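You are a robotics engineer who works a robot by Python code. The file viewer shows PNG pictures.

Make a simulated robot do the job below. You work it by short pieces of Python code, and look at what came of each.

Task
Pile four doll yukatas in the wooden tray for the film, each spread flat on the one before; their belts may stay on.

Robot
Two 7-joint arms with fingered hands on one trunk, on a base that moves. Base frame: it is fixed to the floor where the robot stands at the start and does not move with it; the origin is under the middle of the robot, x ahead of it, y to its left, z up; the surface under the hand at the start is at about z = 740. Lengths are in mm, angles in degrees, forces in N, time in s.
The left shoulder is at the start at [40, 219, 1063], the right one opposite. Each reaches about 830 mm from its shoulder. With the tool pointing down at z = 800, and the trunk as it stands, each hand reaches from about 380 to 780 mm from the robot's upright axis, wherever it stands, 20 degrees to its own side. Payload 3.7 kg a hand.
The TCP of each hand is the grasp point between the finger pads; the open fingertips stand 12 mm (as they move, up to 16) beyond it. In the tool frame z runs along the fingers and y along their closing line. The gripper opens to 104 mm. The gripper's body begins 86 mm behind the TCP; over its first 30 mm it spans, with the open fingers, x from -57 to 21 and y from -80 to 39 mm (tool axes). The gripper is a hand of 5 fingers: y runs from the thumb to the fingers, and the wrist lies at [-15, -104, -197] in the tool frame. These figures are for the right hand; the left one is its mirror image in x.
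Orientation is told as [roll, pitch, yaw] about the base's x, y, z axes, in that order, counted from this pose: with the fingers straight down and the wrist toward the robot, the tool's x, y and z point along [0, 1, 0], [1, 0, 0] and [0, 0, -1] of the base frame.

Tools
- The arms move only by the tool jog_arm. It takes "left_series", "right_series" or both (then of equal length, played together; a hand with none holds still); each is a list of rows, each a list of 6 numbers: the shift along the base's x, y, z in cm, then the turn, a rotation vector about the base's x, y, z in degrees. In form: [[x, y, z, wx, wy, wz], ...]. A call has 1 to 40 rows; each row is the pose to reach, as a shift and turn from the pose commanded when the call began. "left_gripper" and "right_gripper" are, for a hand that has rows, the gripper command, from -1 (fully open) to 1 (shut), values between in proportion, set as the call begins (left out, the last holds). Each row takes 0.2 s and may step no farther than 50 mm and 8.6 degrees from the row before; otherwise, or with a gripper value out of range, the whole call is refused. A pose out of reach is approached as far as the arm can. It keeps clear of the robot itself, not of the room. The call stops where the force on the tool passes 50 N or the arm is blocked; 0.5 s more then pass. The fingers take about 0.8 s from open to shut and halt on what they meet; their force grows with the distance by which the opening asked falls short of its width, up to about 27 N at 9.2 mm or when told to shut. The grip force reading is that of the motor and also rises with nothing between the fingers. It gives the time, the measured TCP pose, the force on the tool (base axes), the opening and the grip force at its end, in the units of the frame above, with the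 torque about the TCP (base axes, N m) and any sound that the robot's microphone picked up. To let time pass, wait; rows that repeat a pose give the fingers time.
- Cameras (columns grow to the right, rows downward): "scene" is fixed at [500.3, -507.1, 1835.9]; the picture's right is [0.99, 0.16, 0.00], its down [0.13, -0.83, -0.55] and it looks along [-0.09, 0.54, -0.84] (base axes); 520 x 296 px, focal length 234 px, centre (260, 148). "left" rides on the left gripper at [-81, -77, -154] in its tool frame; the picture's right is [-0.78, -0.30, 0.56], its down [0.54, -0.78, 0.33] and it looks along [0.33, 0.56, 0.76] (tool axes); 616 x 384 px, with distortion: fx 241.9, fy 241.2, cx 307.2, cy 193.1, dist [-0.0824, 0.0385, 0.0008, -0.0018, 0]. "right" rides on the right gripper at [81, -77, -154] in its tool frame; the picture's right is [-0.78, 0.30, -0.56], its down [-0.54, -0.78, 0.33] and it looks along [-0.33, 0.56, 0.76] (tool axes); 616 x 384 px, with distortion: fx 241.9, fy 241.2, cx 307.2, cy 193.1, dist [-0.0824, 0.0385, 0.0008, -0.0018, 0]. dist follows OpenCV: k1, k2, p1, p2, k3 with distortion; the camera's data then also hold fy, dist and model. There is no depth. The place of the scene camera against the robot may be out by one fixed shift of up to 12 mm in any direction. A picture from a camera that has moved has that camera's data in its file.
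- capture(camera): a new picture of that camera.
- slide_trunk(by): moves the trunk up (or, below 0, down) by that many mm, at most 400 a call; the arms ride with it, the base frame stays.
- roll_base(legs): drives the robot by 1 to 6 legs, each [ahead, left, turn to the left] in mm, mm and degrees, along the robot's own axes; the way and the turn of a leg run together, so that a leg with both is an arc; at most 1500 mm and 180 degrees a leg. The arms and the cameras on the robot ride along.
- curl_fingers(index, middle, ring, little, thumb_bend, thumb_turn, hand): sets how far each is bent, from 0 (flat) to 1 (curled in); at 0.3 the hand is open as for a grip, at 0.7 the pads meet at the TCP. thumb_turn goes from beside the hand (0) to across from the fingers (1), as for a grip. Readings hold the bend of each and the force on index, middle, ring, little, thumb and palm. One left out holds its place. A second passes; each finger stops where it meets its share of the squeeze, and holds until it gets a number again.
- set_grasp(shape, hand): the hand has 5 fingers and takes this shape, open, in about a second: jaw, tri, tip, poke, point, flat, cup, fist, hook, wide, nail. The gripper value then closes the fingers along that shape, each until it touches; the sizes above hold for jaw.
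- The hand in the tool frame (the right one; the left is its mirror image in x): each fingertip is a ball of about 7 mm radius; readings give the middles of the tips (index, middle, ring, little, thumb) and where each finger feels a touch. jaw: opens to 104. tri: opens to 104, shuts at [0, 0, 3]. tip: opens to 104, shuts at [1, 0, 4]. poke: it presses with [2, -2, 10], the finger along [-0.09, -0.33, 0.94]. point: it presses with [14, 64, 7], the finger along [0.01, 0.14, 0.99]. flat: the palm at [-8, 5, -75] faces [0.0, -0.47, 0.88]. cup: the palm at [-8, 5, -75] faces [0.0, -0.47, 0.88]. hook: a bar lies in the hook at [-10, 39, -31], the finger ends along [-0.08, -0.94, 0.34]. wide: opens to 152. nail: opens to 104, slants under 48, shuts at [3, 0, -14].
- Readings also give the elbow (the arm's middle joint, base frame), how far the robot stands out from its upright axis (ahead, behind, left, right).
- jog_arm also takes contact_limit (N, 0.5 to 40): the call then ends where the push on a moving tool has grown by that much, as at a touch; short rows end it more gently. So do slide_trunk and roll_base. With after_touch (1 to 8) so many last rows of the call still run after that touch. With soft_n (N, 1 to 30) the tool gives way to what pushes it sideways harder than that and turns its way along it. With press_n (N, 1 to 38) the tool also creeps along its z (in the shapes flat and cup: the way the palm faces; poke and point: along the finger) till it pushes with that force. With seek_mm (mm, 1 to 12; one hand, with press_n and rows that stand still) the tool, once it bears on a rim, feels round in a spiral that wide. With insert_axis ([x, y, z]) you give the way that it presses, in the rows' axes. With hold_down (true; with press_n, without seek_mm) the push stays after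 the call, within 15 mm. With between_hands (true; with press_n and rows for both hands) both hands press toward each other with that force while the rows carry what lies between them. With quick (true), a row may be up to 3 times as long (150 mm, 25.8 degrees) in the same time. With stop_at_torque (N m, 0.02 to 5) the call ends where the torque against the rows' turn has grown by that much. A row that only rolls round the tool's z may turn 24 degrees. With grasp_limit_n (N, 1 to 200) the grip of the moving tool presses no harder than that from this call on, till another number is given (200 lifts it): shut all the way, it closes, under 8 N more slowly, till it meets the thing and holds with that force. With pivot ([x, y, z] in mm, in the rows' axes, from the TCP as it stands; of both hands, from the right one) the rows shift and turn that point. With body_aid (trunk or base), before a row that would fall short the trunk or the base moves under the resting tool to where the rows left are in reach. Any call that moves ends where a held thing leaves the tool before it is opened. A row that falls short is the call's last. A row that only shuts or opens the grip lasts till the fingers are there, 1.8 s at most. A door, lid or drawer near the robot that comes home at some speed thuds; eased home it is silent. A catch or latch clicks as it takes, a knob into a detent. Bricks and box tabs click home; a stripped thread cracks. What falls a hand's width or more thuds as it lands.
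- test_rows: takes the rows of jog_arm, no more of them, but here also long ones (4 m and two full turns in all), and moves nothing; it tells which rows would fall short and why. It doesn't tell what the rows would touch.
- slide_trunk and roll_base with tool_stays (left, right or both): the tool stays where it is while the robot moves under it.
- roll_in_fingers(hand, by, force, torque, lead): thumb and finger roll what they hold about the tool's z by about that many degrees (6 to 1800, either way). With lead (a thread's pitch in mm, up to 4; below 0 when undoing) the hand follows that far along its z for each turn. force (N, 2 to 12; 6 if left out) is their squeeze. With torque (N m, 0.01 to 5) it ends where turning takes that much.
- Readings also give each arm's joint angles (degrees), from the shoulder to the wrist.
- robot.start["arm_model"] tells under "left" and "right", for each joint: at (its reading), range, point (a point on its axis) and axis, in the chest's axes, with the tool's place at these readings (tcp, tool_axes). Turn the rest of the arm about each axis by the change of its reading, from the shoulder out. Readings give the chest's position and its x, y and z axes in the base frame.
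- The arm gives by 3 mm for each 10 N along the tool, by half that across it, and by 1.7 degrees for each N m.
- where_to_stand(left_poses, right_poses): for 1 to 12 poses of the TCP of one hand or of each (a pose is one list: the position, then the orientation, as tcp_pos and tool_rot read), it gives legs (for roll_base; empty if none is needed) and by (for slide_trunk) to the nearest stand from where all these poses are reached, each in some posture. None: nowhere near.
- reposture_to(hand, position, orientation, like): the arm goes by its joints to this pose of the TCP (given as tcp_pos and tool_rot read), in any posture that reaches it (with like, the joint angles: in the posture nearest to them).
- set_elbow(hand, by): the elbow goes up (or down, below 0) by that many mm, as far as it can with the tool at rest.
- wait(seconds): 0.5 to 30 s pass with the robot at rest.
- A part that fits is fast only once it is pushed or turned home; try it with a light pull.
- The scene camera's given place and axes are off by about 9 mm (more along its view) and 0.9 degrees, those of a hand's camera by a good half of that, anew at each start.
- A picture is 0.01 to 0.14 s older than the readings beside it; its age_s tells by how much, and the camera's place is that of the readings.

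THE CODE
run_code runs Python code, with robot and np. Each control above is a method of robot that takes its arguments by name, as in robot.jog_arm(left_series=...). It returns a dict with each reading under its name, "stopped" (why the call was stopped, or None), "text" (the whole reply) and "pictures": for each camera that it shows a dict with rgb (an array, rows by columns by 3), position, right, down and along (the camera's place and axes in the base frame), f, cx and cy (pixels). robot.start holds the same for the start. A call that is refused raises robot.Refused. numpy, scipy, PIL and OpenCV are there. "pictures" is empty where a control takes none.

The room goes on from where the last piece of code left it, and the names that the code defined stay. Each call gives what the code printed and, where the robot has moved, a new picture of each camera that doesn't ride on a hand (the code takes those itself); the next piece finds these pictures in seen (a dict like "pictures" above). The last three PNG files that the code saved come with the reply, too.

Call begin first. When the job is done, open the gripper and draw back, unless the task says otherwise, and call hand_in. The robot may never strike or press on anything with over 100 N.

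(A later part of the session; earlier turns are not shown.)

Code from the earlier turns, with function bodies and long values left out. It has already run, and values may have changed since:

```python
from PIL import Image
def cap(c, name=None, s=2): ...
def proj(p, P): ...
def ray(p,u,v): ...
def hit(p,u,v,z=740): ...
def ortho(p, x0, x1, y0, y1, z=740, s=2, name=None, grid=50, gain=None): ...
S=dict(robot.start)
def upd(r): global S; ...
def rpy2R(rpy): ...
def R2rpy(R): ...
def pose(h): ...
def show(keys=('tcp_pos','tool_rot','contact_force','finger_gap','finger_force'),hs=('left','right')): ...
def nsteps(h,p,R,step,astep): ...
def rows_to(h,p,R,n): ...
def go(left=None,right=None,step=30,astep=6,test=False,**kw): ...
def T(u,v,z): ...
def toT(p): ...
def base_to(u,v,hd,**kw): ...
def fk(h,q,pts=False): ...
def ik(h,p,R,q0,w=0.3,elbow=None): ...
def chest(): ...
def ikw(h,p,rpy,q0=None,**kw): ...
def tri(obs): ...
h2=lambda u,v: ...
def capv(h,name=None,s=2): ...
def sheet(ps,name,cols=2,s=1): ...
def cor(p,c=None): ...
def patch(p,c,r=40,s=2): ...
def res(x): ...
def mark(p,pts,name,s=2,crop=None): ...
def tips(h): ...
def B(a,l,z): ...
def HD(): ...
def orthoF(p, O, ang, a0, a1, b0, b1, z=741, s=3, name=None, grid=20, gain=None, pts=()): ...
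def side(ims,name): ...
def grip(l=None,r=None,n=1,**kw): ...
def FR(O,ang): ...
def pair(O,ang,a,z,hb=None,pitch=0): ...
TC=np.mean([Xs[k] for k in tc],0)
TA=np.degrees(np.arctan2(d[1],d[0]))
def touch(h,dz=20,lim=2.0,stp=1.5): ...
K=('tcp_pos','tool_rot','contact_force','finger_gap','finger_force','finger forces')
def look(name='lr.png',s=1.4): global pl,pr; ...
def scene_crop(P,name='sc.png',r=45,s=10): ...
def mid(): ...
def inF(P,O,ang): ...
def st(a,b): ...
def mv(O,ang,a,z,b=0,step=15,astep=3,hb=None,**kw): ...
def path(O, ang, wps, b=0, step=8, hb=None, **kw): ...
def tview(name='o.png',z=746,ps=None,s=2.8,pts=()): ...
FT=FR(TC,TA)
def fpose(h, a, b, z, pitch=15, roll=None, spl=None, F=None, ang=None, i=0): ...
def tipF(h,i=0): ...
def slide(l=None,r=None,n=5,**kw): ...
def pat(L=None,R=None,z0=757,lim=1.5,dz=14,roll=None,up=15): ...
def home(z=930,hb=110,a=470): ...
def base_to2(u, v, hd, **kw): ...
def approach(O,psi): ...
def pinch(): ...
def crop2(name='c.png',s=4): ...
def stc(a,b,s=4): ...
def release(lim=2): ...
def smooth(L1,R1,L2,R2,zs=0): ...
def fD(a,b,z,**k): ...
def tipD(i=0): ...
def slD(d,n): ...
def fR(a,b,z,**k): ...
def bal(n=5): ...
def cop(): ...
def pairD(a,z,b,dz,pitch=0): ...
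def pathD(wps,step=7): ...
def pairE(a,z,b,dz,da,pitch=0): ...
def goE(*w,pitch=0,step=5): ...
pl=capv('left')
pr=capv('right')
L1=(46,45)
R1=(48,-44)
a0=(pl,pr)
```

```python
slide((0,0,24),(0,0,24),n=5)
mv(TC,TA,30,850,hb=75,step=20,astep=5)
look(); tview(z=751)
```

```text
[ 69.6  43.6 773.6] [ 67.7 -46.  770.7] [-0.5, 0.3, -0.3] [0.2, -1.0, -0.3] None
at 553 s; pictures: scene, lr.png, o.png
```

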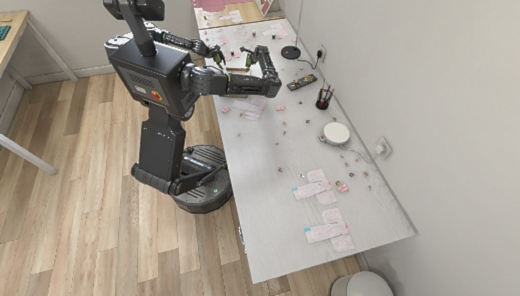

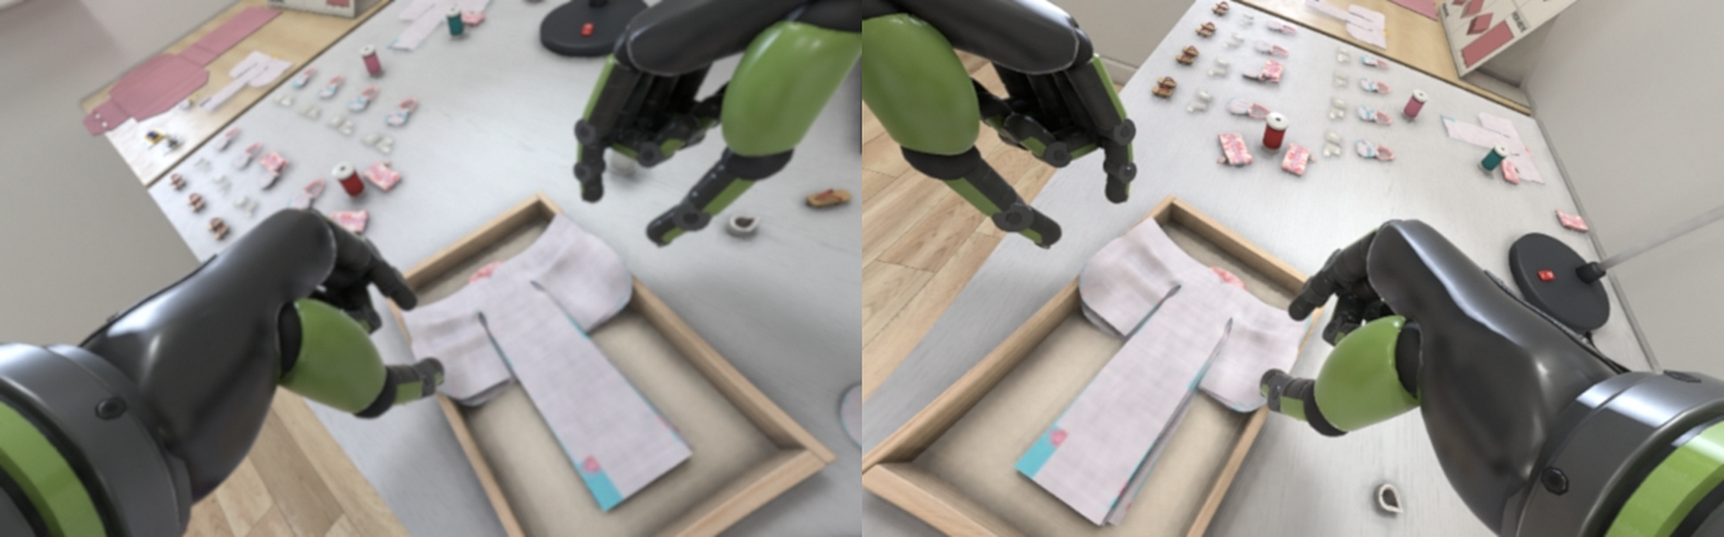

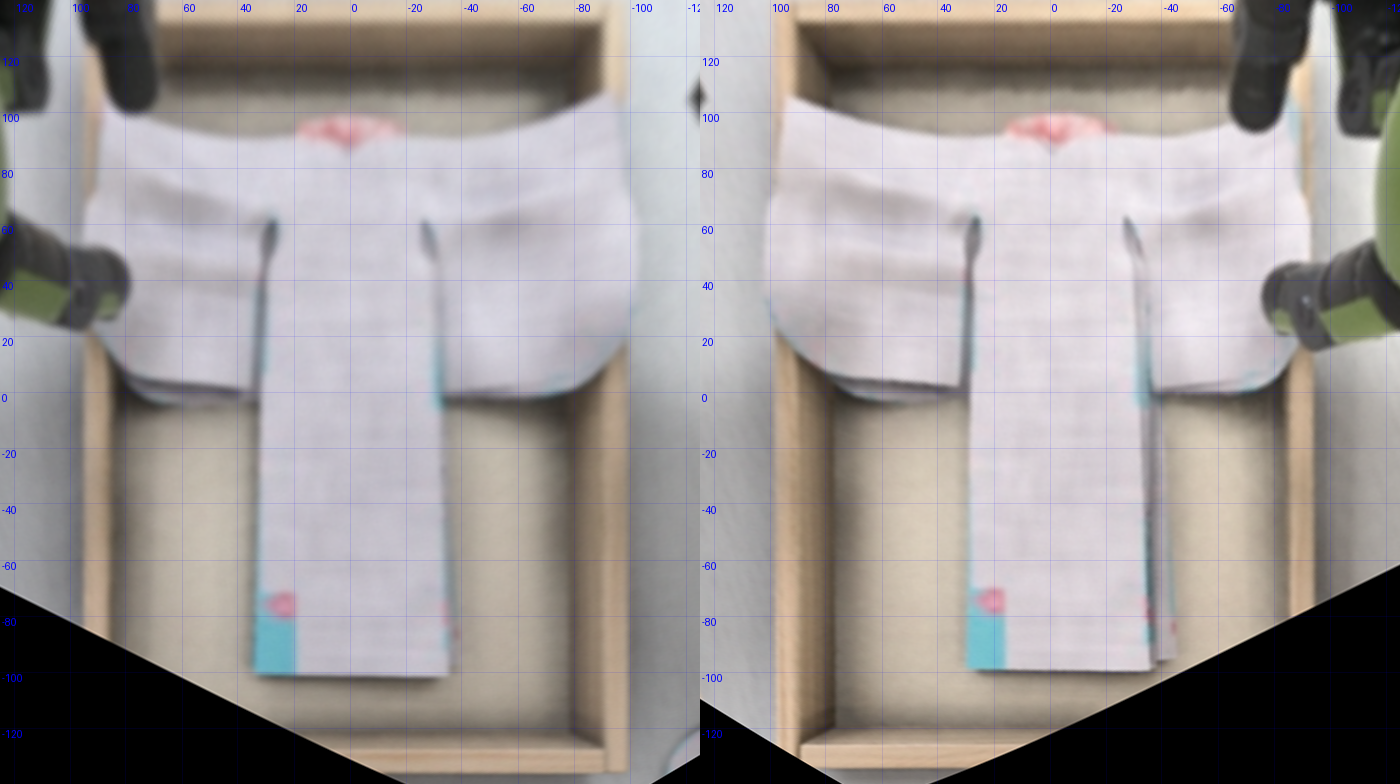

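```python
pat(L=(73,61),R=(68,-60),roll=12,z0=766,dz=20,lim=2,up=20)
pat(L=(46,48),R=(45,-52),roll=12,z0=764,dz=18,lim=2,up=20)
mv(TC,TA,30,850,hb=75,step=20,astep=5)
look(); tview(z=751)
```

```text
left stopped in row 20 (left hand): the force on the tool changed by as much as was asked; the commanded pose now lies on the row's line, as far along as the tool got [75.4, 701.3, 765.4] [-0.8, -0.4, 2.9] [0.1, 0.1, 0.0, 0.0, 0.0, 0.0] tipz [756.1 768.5]
   tip [ 72.2  61.8 749.1]
right stopped in row 20 (right hand): the force on the tool changed by as much as was asked; the commanded pose now lies on the row's line, as far along as the tool got [205.1, 706.1, 766.7] [0.6, 0.7, 0.8] [0.0, 0.1, 0.0, 0.0, 0.0, 0.0] tipz [757.1 770.4]
   tip [ 65.8 -58.8 750.1]
[ 73.6  60.2 770. ] [ 69.3 -58.  766.6] [0.4, -0.1, -0.8] [0.1, 0.0, 0.6] None
left stopped in row 18 (left hand): the force on the tool changed by as much as was asked; the commanded pose now lies on the row's line, as far along as the tool got [91.9, 675.8, 764.8] [-0.1, -0.1, 1.9] [0.0, 0.1, 0.0, 0.0, 0.1, 0.1] tipz [755.2 767.8]
   tip [ 45.4  47.3 748.2]
right stopped in row 18 (right hand): the force on the tool changed by as much as was asked; the commanded pose now lies on the row's line, as far along as the tool got [200.4, 681.1, 764.8] [0.1, 0.7, 1.8] [0.0, 0.0, 0.0, 0.1, 0.1, 0.1] tipz [754.9 768.5]
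   tip [ 41.  -52.3 747.9]
[ 48.7  48.2 771.2] [ 44.2 -51.4 767.9] [0.1, -1.2, 0.1] [1.0, 0.6, 1.3] None
at 578 s; pictures: scene, lr.png, o.png
```

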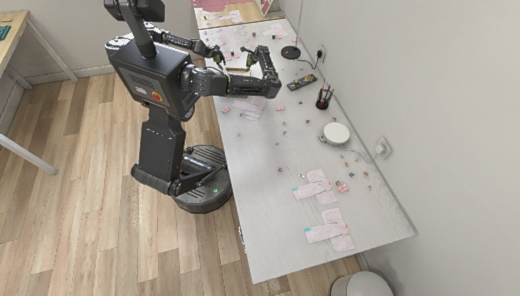

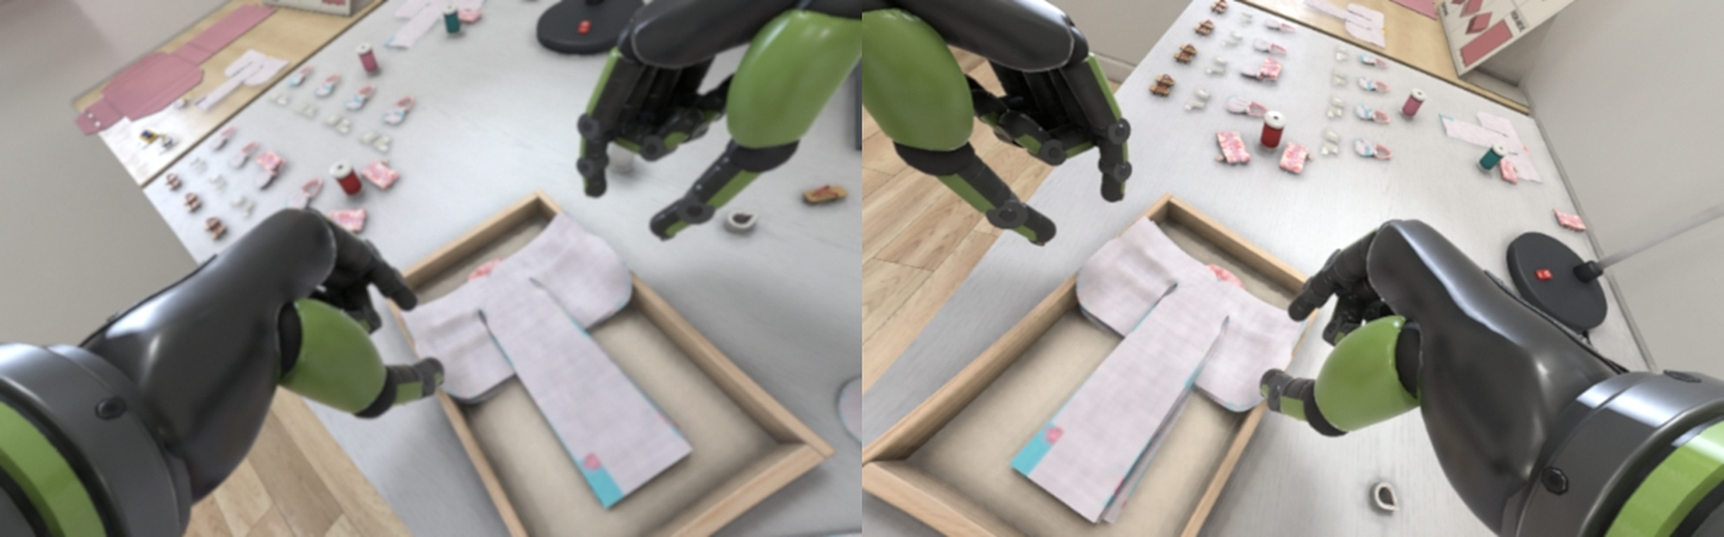

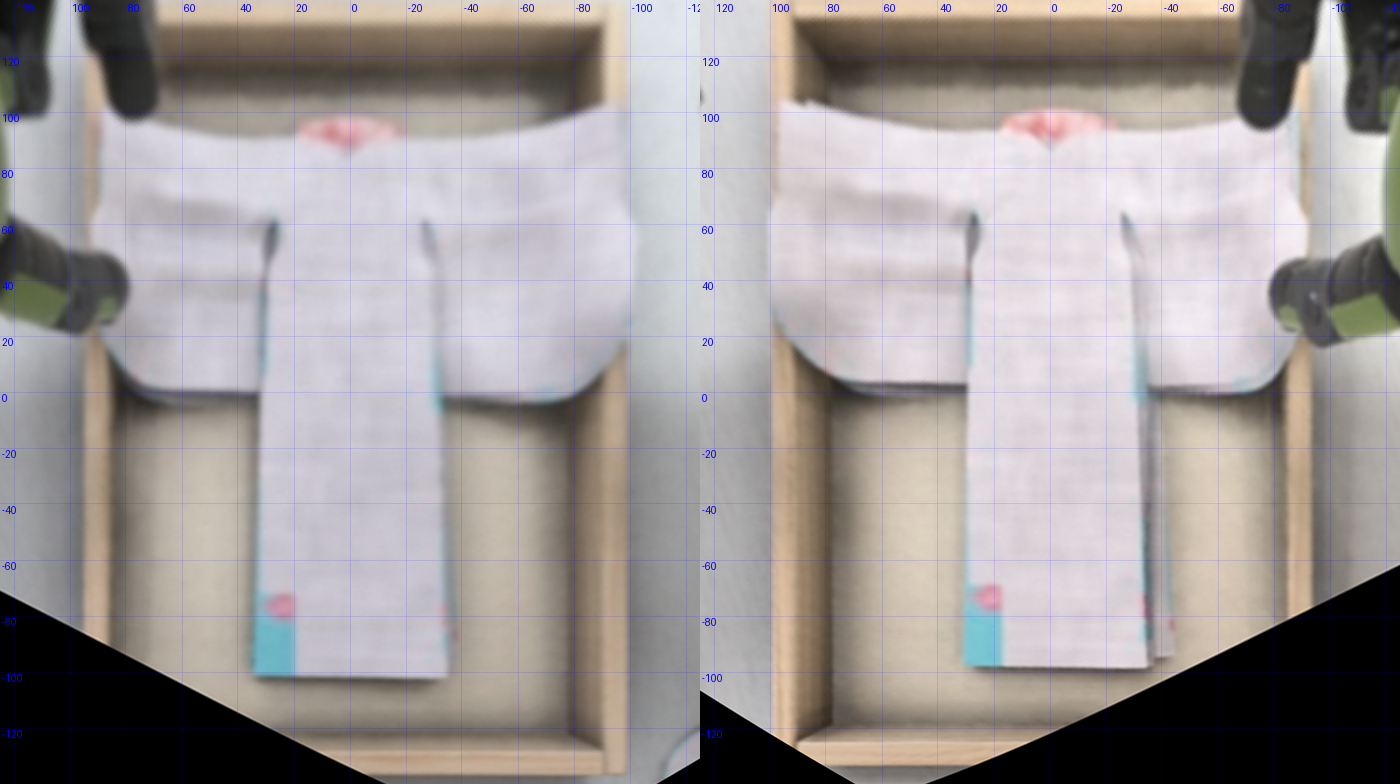

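```python
go(**pair(FT(0,0,0),TA,0,815,pitch=-22,hb=60),step=15,astep=4)
look(s=1.4)
a=Image.fromarray(pl['rgb']).crop((260,150,616,384)).resize((356*5//2,234*5//2),Image.BICUBIC)
b=Image.fromarray(pr['rgb']).crop((0,150,356,384)).resize((356*5//2,234*5//2),Image.BICUBIC)
side([a,b],'c.png')
```

```text
at 580 s; pictures: scene, lr.png, c.png
```

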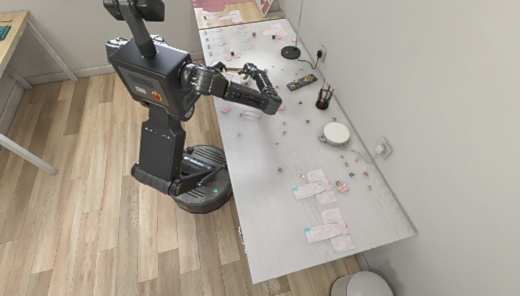

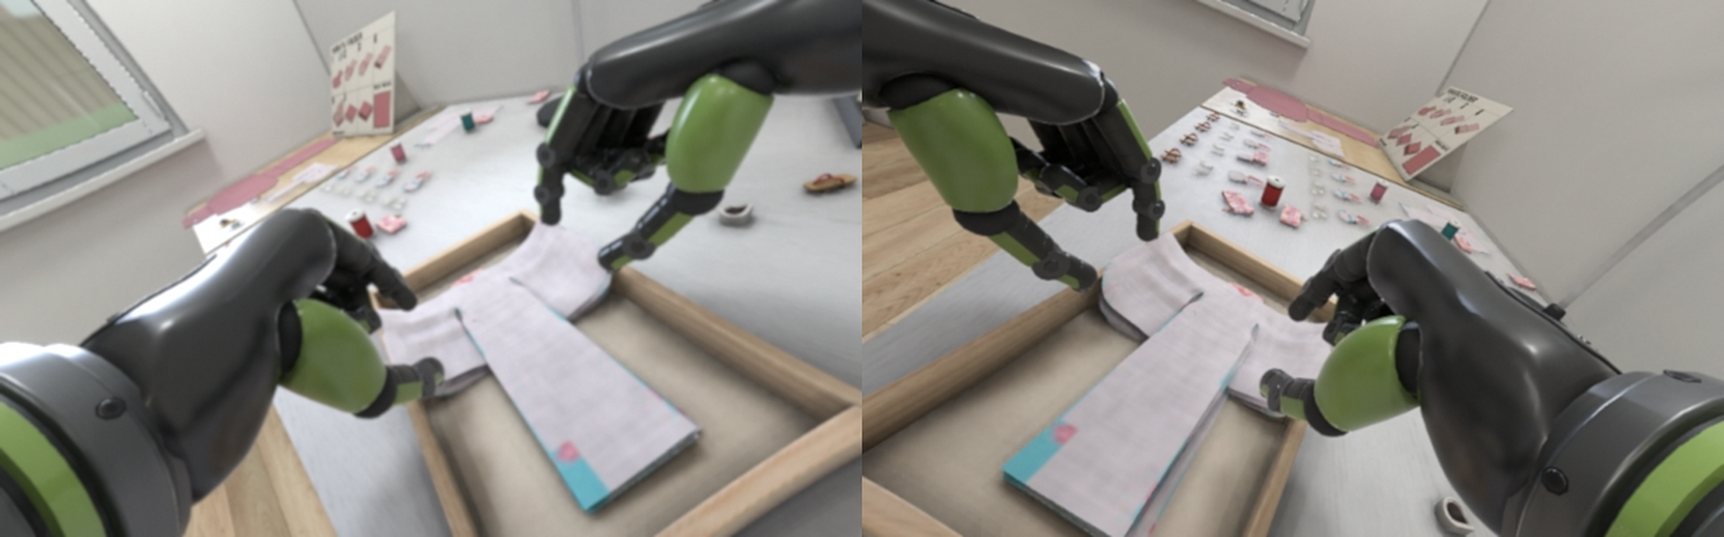

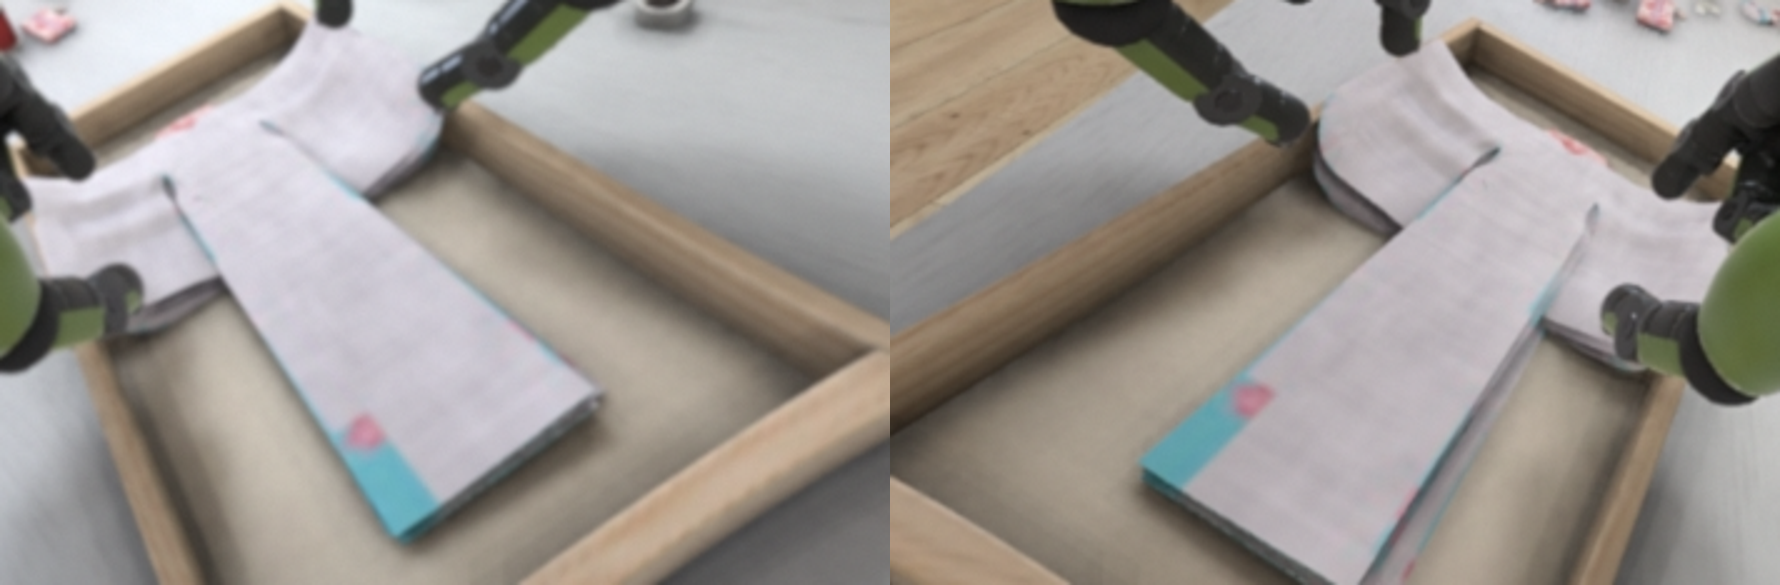

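```python
def st2(a,b):
    X,e=tri([(cor(pl),a[0]/2.5+260-0.5,a[1]/2.5+150-0.5),(cor(pr),(b[0]-890)/2.5-0.5,b[1]/2.5+150-0.5)]); return inF(X,TC,TA),e
print('hem L corner',st2((398,538),(1142,464)))
print('pink dot',st2((365,431),(1252,399)))
print('armpit L',st2((167,178),(1498,149)))
print('armpit R',st2((263,123),(1595,205)))
print('collar V',st2((188,128),(1572,150)))
print('L sleeve inner corner',st2((219,274),(1403,226)))
print('R sleeve inner corner',st2((363,195),(1547,317)))
```

```text
hem L corner (array([-98.9,  34. , 744.2]), [2.1, 2.1])
pink dot (array([-74.3,  24.3, 748.6]), [1.7, 1.7])
armpit L (array([ 60.2,  27.4, 754.5]), [2.3, 2.3])
armpit R (array([ 58.7, -25.3, 756. ]), [2.2, 2.2])
collar V (array([ 90.8,   1.9, 749.5]), [2.4, 2.4])
L sleeve inner corner (array([  2.4,  32.9, 749. ]), [2.0, 2.0])
R sleeve inner corner (array([  1.1, -34.8, 747.8]), [2.7, 2.7])
at 580 s; pictures: none, as the robot has not moved
```

```python
mv(TC,TA,30,830,hb=65,step=20,astep=5)
pat(L=(69,40),R=(66,-40),z0=760,dz=15,lim=2,up=20)
pat(L=(44,62),R=(44,-62),roll=12,z0=764,dz=18,lim=2,up=20)
mv(TC,TA,30,850,hb=75,step=20,astep=5)
look(); tview(z=751)
```

```text
left stopped in row 11 (left hand): the force on the tool changed by as much as was asked; the commanded pose now lies on the row's line, as far along as the tool got [98.0, 698.3, 765.4] [-0.5, 0.8, 0.7] [0.0, 0.0, 0.0, 0.1, 0.0, 0.1] tipz [755.6 768.5]
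   tip [ 67.   38.9 748.6]
right stopped in row 15 (right hand): the force on the tool changed by as much as was asked; the commanded pose now lies on the row's line, as far along as the tool got [184.4, 702.8, 766.1] [0.2, -0.6, 1.5] [0.0, 0.1, 0.0, 0.1, 0.1, 0.0] tipz [756.8 770.1]
   tip [ 64.3 -36.5 749.8]
[ 68.9  39.5 769.1] [ 63.8 -38.4 767.8] [0.6, 0.9, 0.1] [-0.3, -0.2, 0.5] None
left stopped in row 18 (left hand): the force on the tool changed by as much as was asked; the commanded pose now lies on the row's line, as far along as the tool got [77.5, 671.5, 765.3] [-1.2, 0.4, 0.4] [0.0, 0.0, 0.1, 0.0, 0.0, 0.0] tipz [755.9 768.4]
   tip [ 42.5  62.3 748.9]
right stopped in row 18 (right hand): the force on the tool changed by as much as was asked; the commanded pose now lies on the row's line, as far along as the tool got [210.4, 684.2, 766.0] [-0.3, 0.4, 1.3] [0.1, 0.0, 0.1, 0.0, 0.0, 0.0] tipz [756.4 769.7]
   tip [ 43.  -62.2 749.4]
[ 41.5  60.9 770.2] [ 43.  -60.8 770.1] [-1.1, -0.2, 0.1] [-0.1, -0.5, 0.5] None
at 604 s; pictures: scene, lr.png, o.png
```

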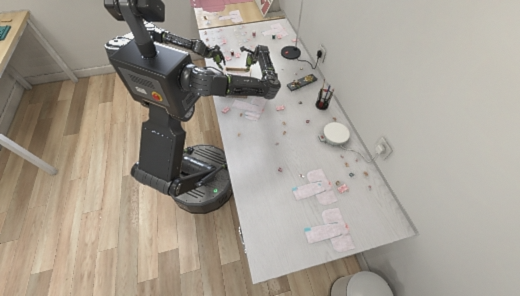

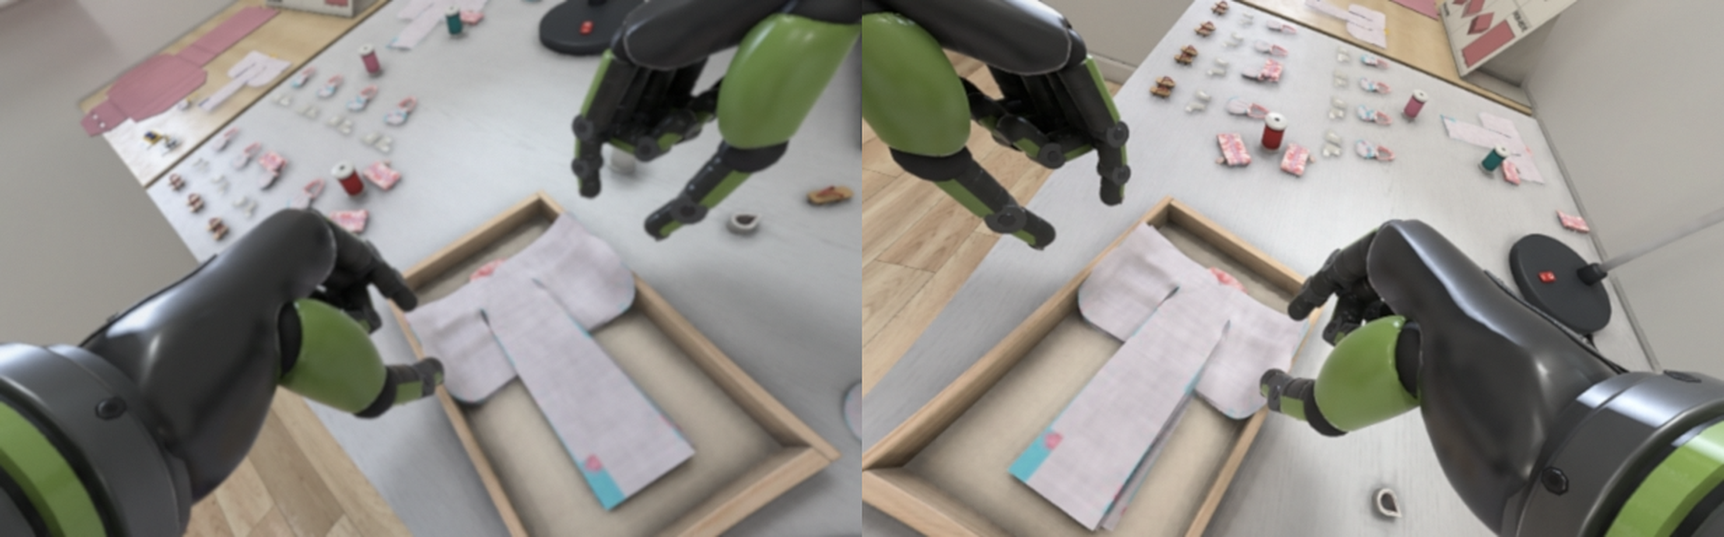

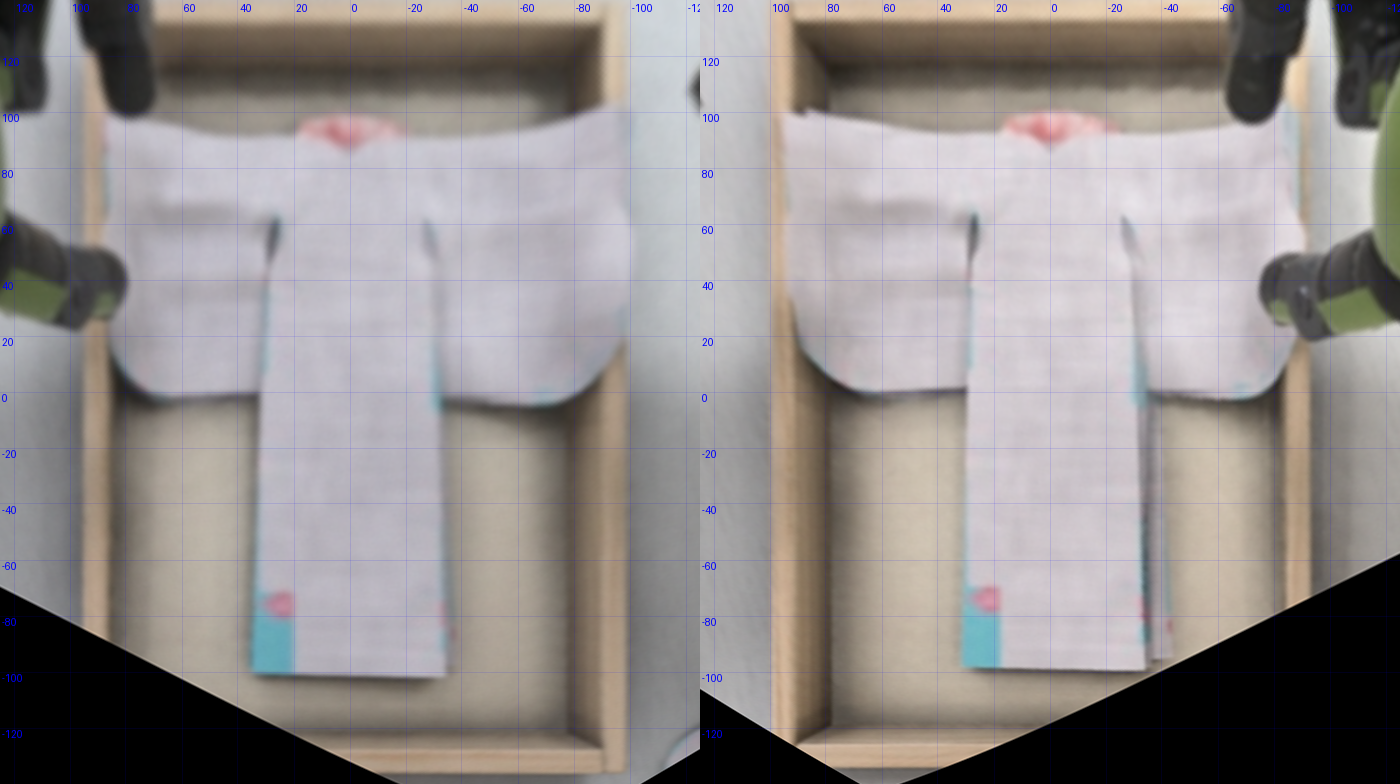

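```python
mv(TC,TA,20,930,hb=95,step=20,astep=5)
look('lr.png')
r=home(z=960,hb=130,a=450)
grip(-1,-1,n=5)
upd(robot.wait(seconds=3)); show(K)
look('c.png')
sc=robot.capture(camera='scene')['pictures']['scene']['rgb']
s0=robot.start['pictures']['scene']['rgb']
side([Image.fromarray(x).crop((150,0,440,296)).resize((870,888),Image.BICUBIC) for x in (s0,sc)],'o.png')
```

```text
!! left err [-3.1  0.4  1.7] None
!! right err [-0.7 -4.3 -3.4] None
t 617.1 stopped None base [-72.2, 198.0, 75.5]
  left {'tcp_pos': [-88.6, 666.5, 961.8], 'tool_rot': [-19.9, 0.3, 65.4], 'contact_force': [-0.4, 0.3, 0.4], 'finger_gap': 97.9, 'finger_force': 0.1, 'finger forces': [0.0, 0.0, 0.1, 0.0, 0.0, 0.0]}
  right {'tcp_pos': [165.6, 596.7, 956.7], 'tool_rot': [19.9, -0.1, 85.8], 'contact_force': [0.1, 0.3, -0.6], 'finger_gap': 99.4, 'finger_force': 0.1, 'finger forces': [0.0, 0.1, 0.0, 0.0, 0.1, 0.1]}
at 618 s; pictures: scene, lr.png, c.png, o.png
```

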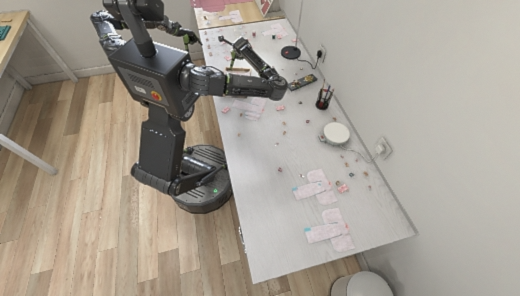

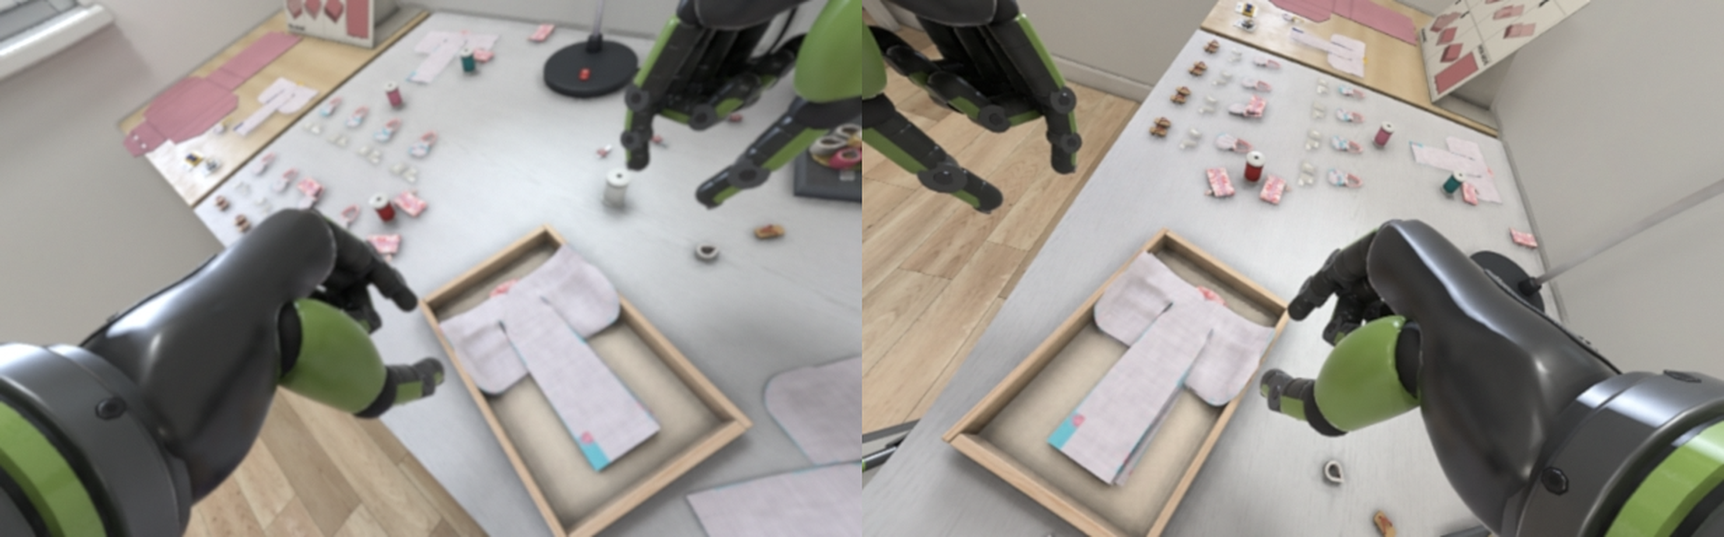

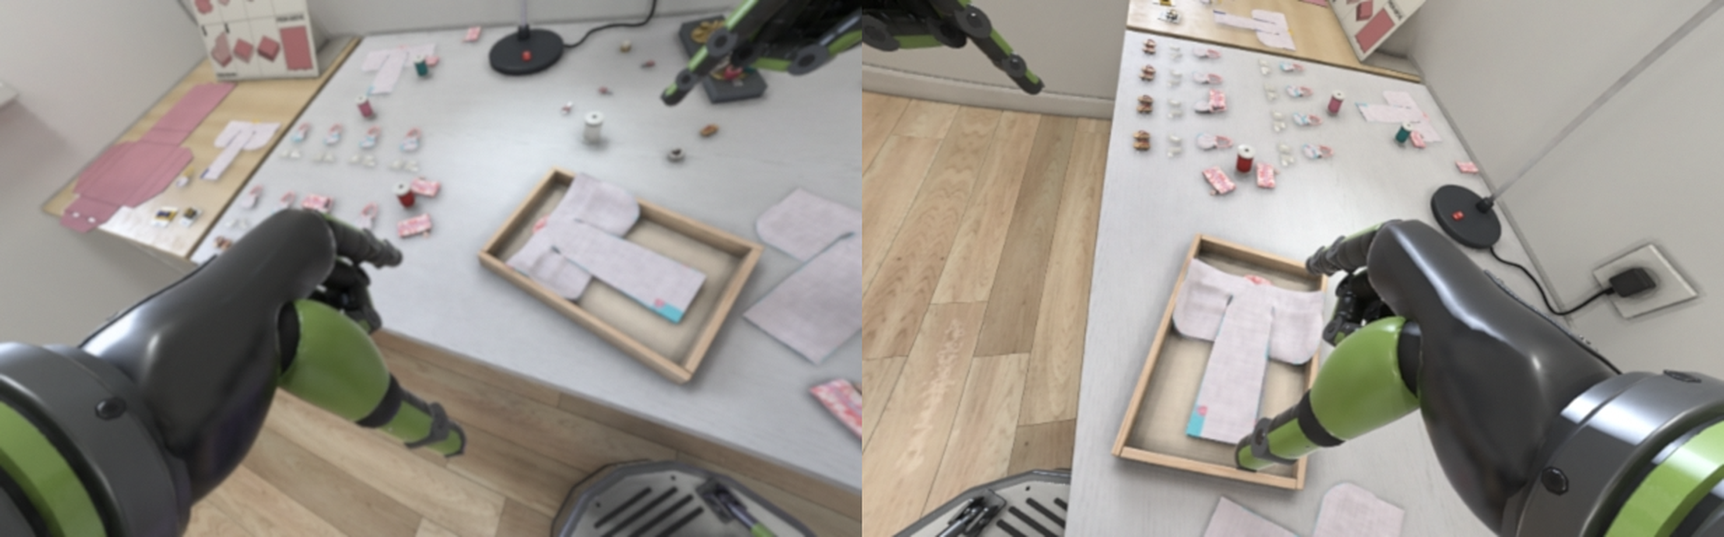

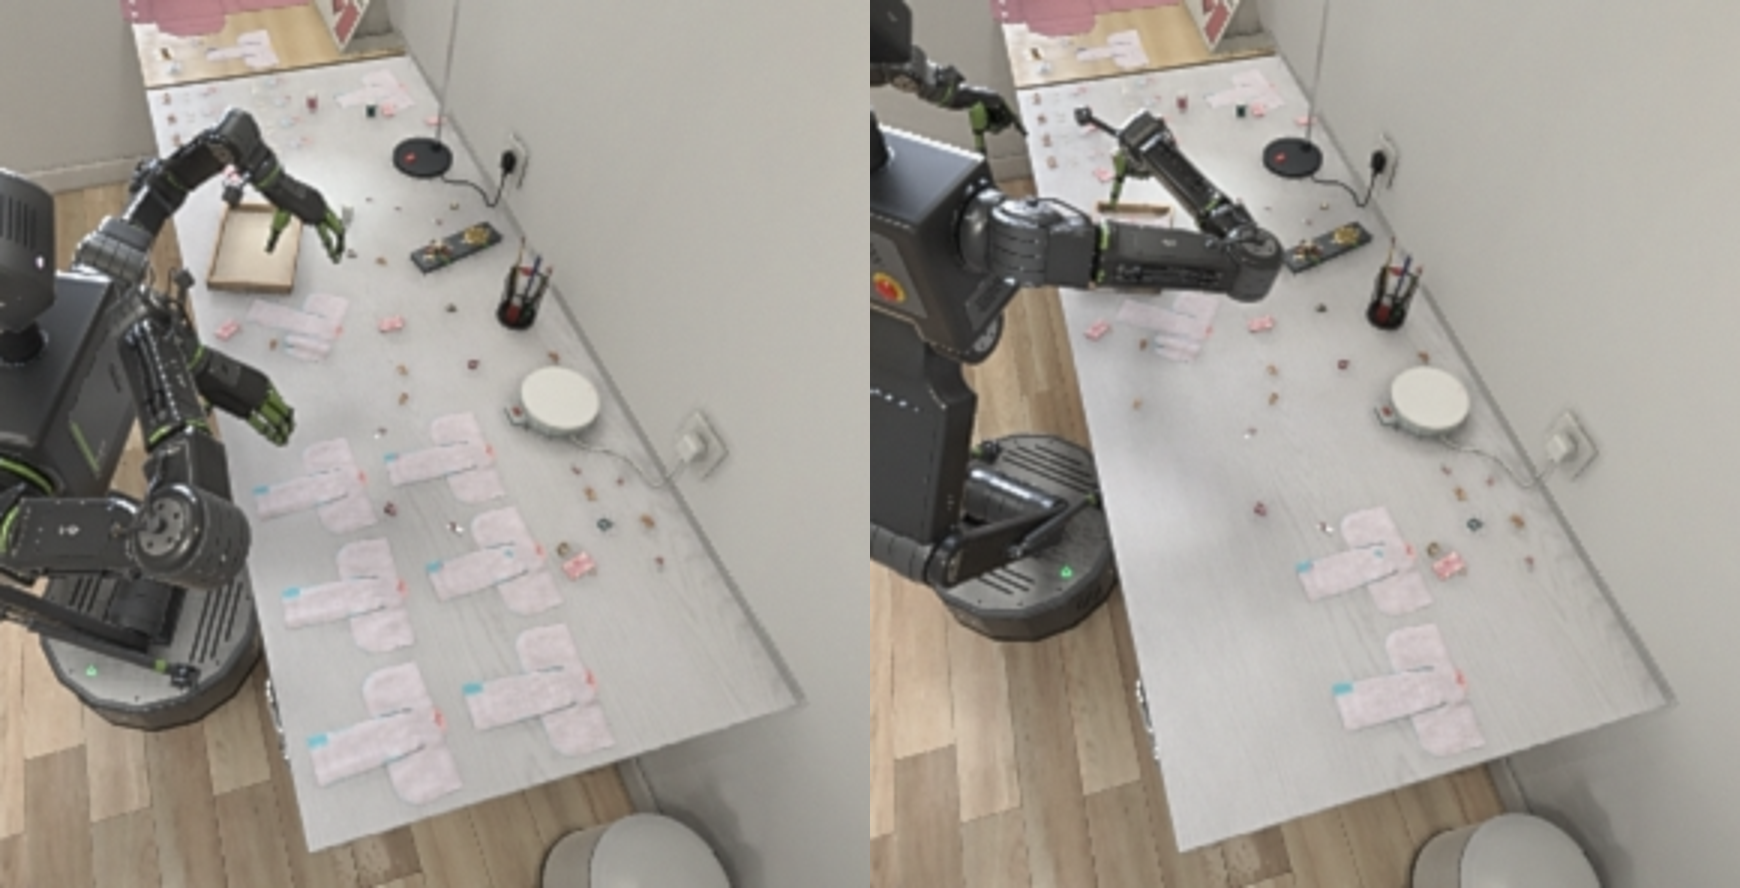

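```python
r=upd(robot.roll_base(legs=[[-260,60,0]])); show(K)
look('lr.png')
sc=robot.capture(camera='scene')['pictures']['scene']['rgb']
side([Image.fromarray(x).crop((190,20,330,130)).resize((840,660),Image.BICUBIC) for x in (s0,sc)],'o.png')
```

```text
t 622.4 stopped None base [-192.4, -31.6, 75.3]
  left {'tcp_pos': [-207.4, 435.9, 961.2], 'tool_rot': [-19.9, 0.4, 65.4], 'contact_force': [0.6, 0.5, -0.3], 'finger_gap': 97.9, 'finger_force': 0.0, 'finger forces': [0.0, 0.0, 0.1, 0.1, 0.0, 0.0]}
  right {'tcp_pos': [47.6, 365.3, 956.0], 'tool_rot': [19.9, -0.1, 85.7], 'contact_force': [0.4, 0.0, 0.6], 'finger_gap': 99.4, 'finger_force': 0.0, 'finger forces': [0.0, 0.0, 0.0, 0.1, 0.0, 0.0]}
at 623 s; pictures: scene, lr.png, o.png
```

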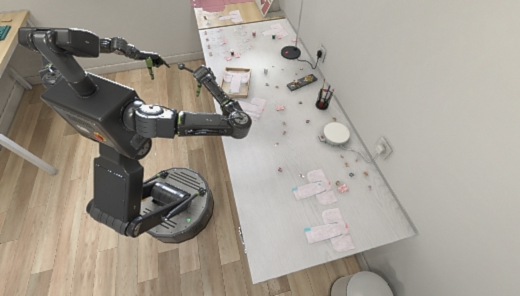

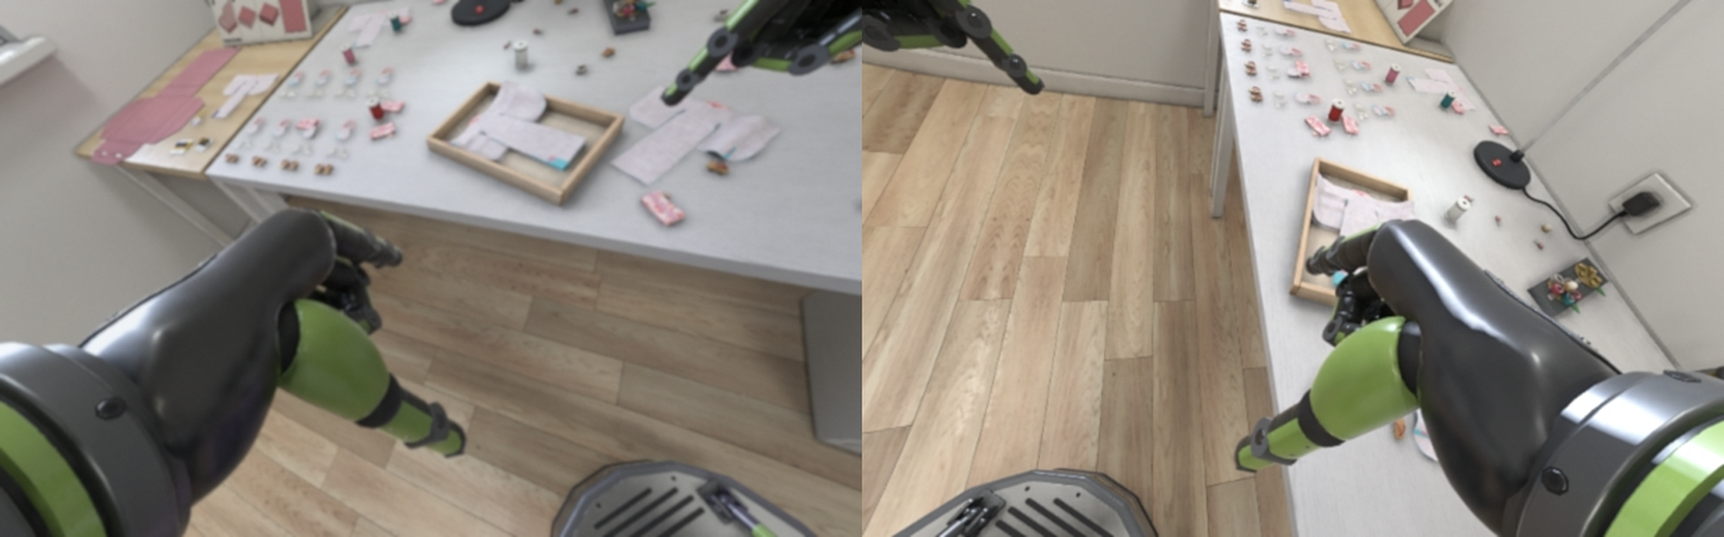

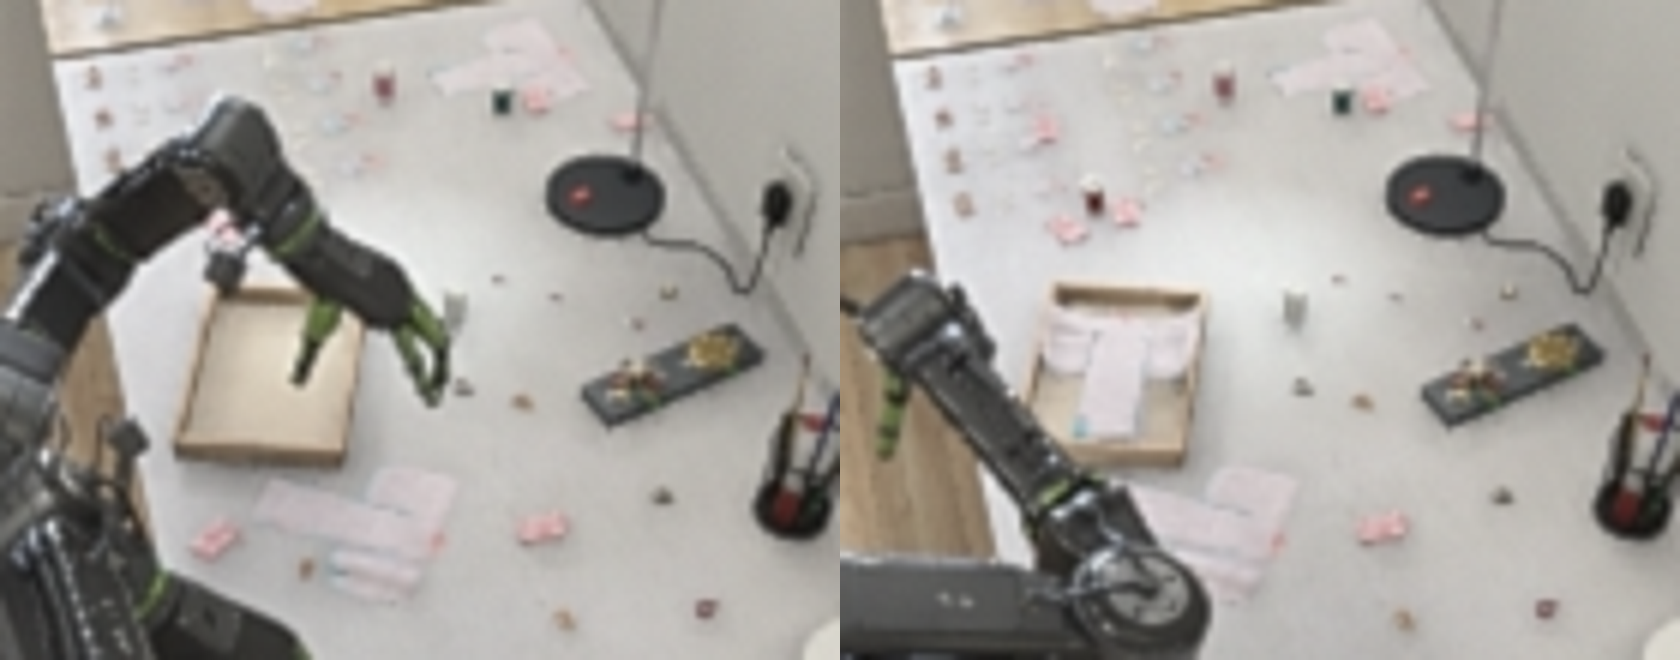

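Request:
hand_in()

```text
Handed in.
```

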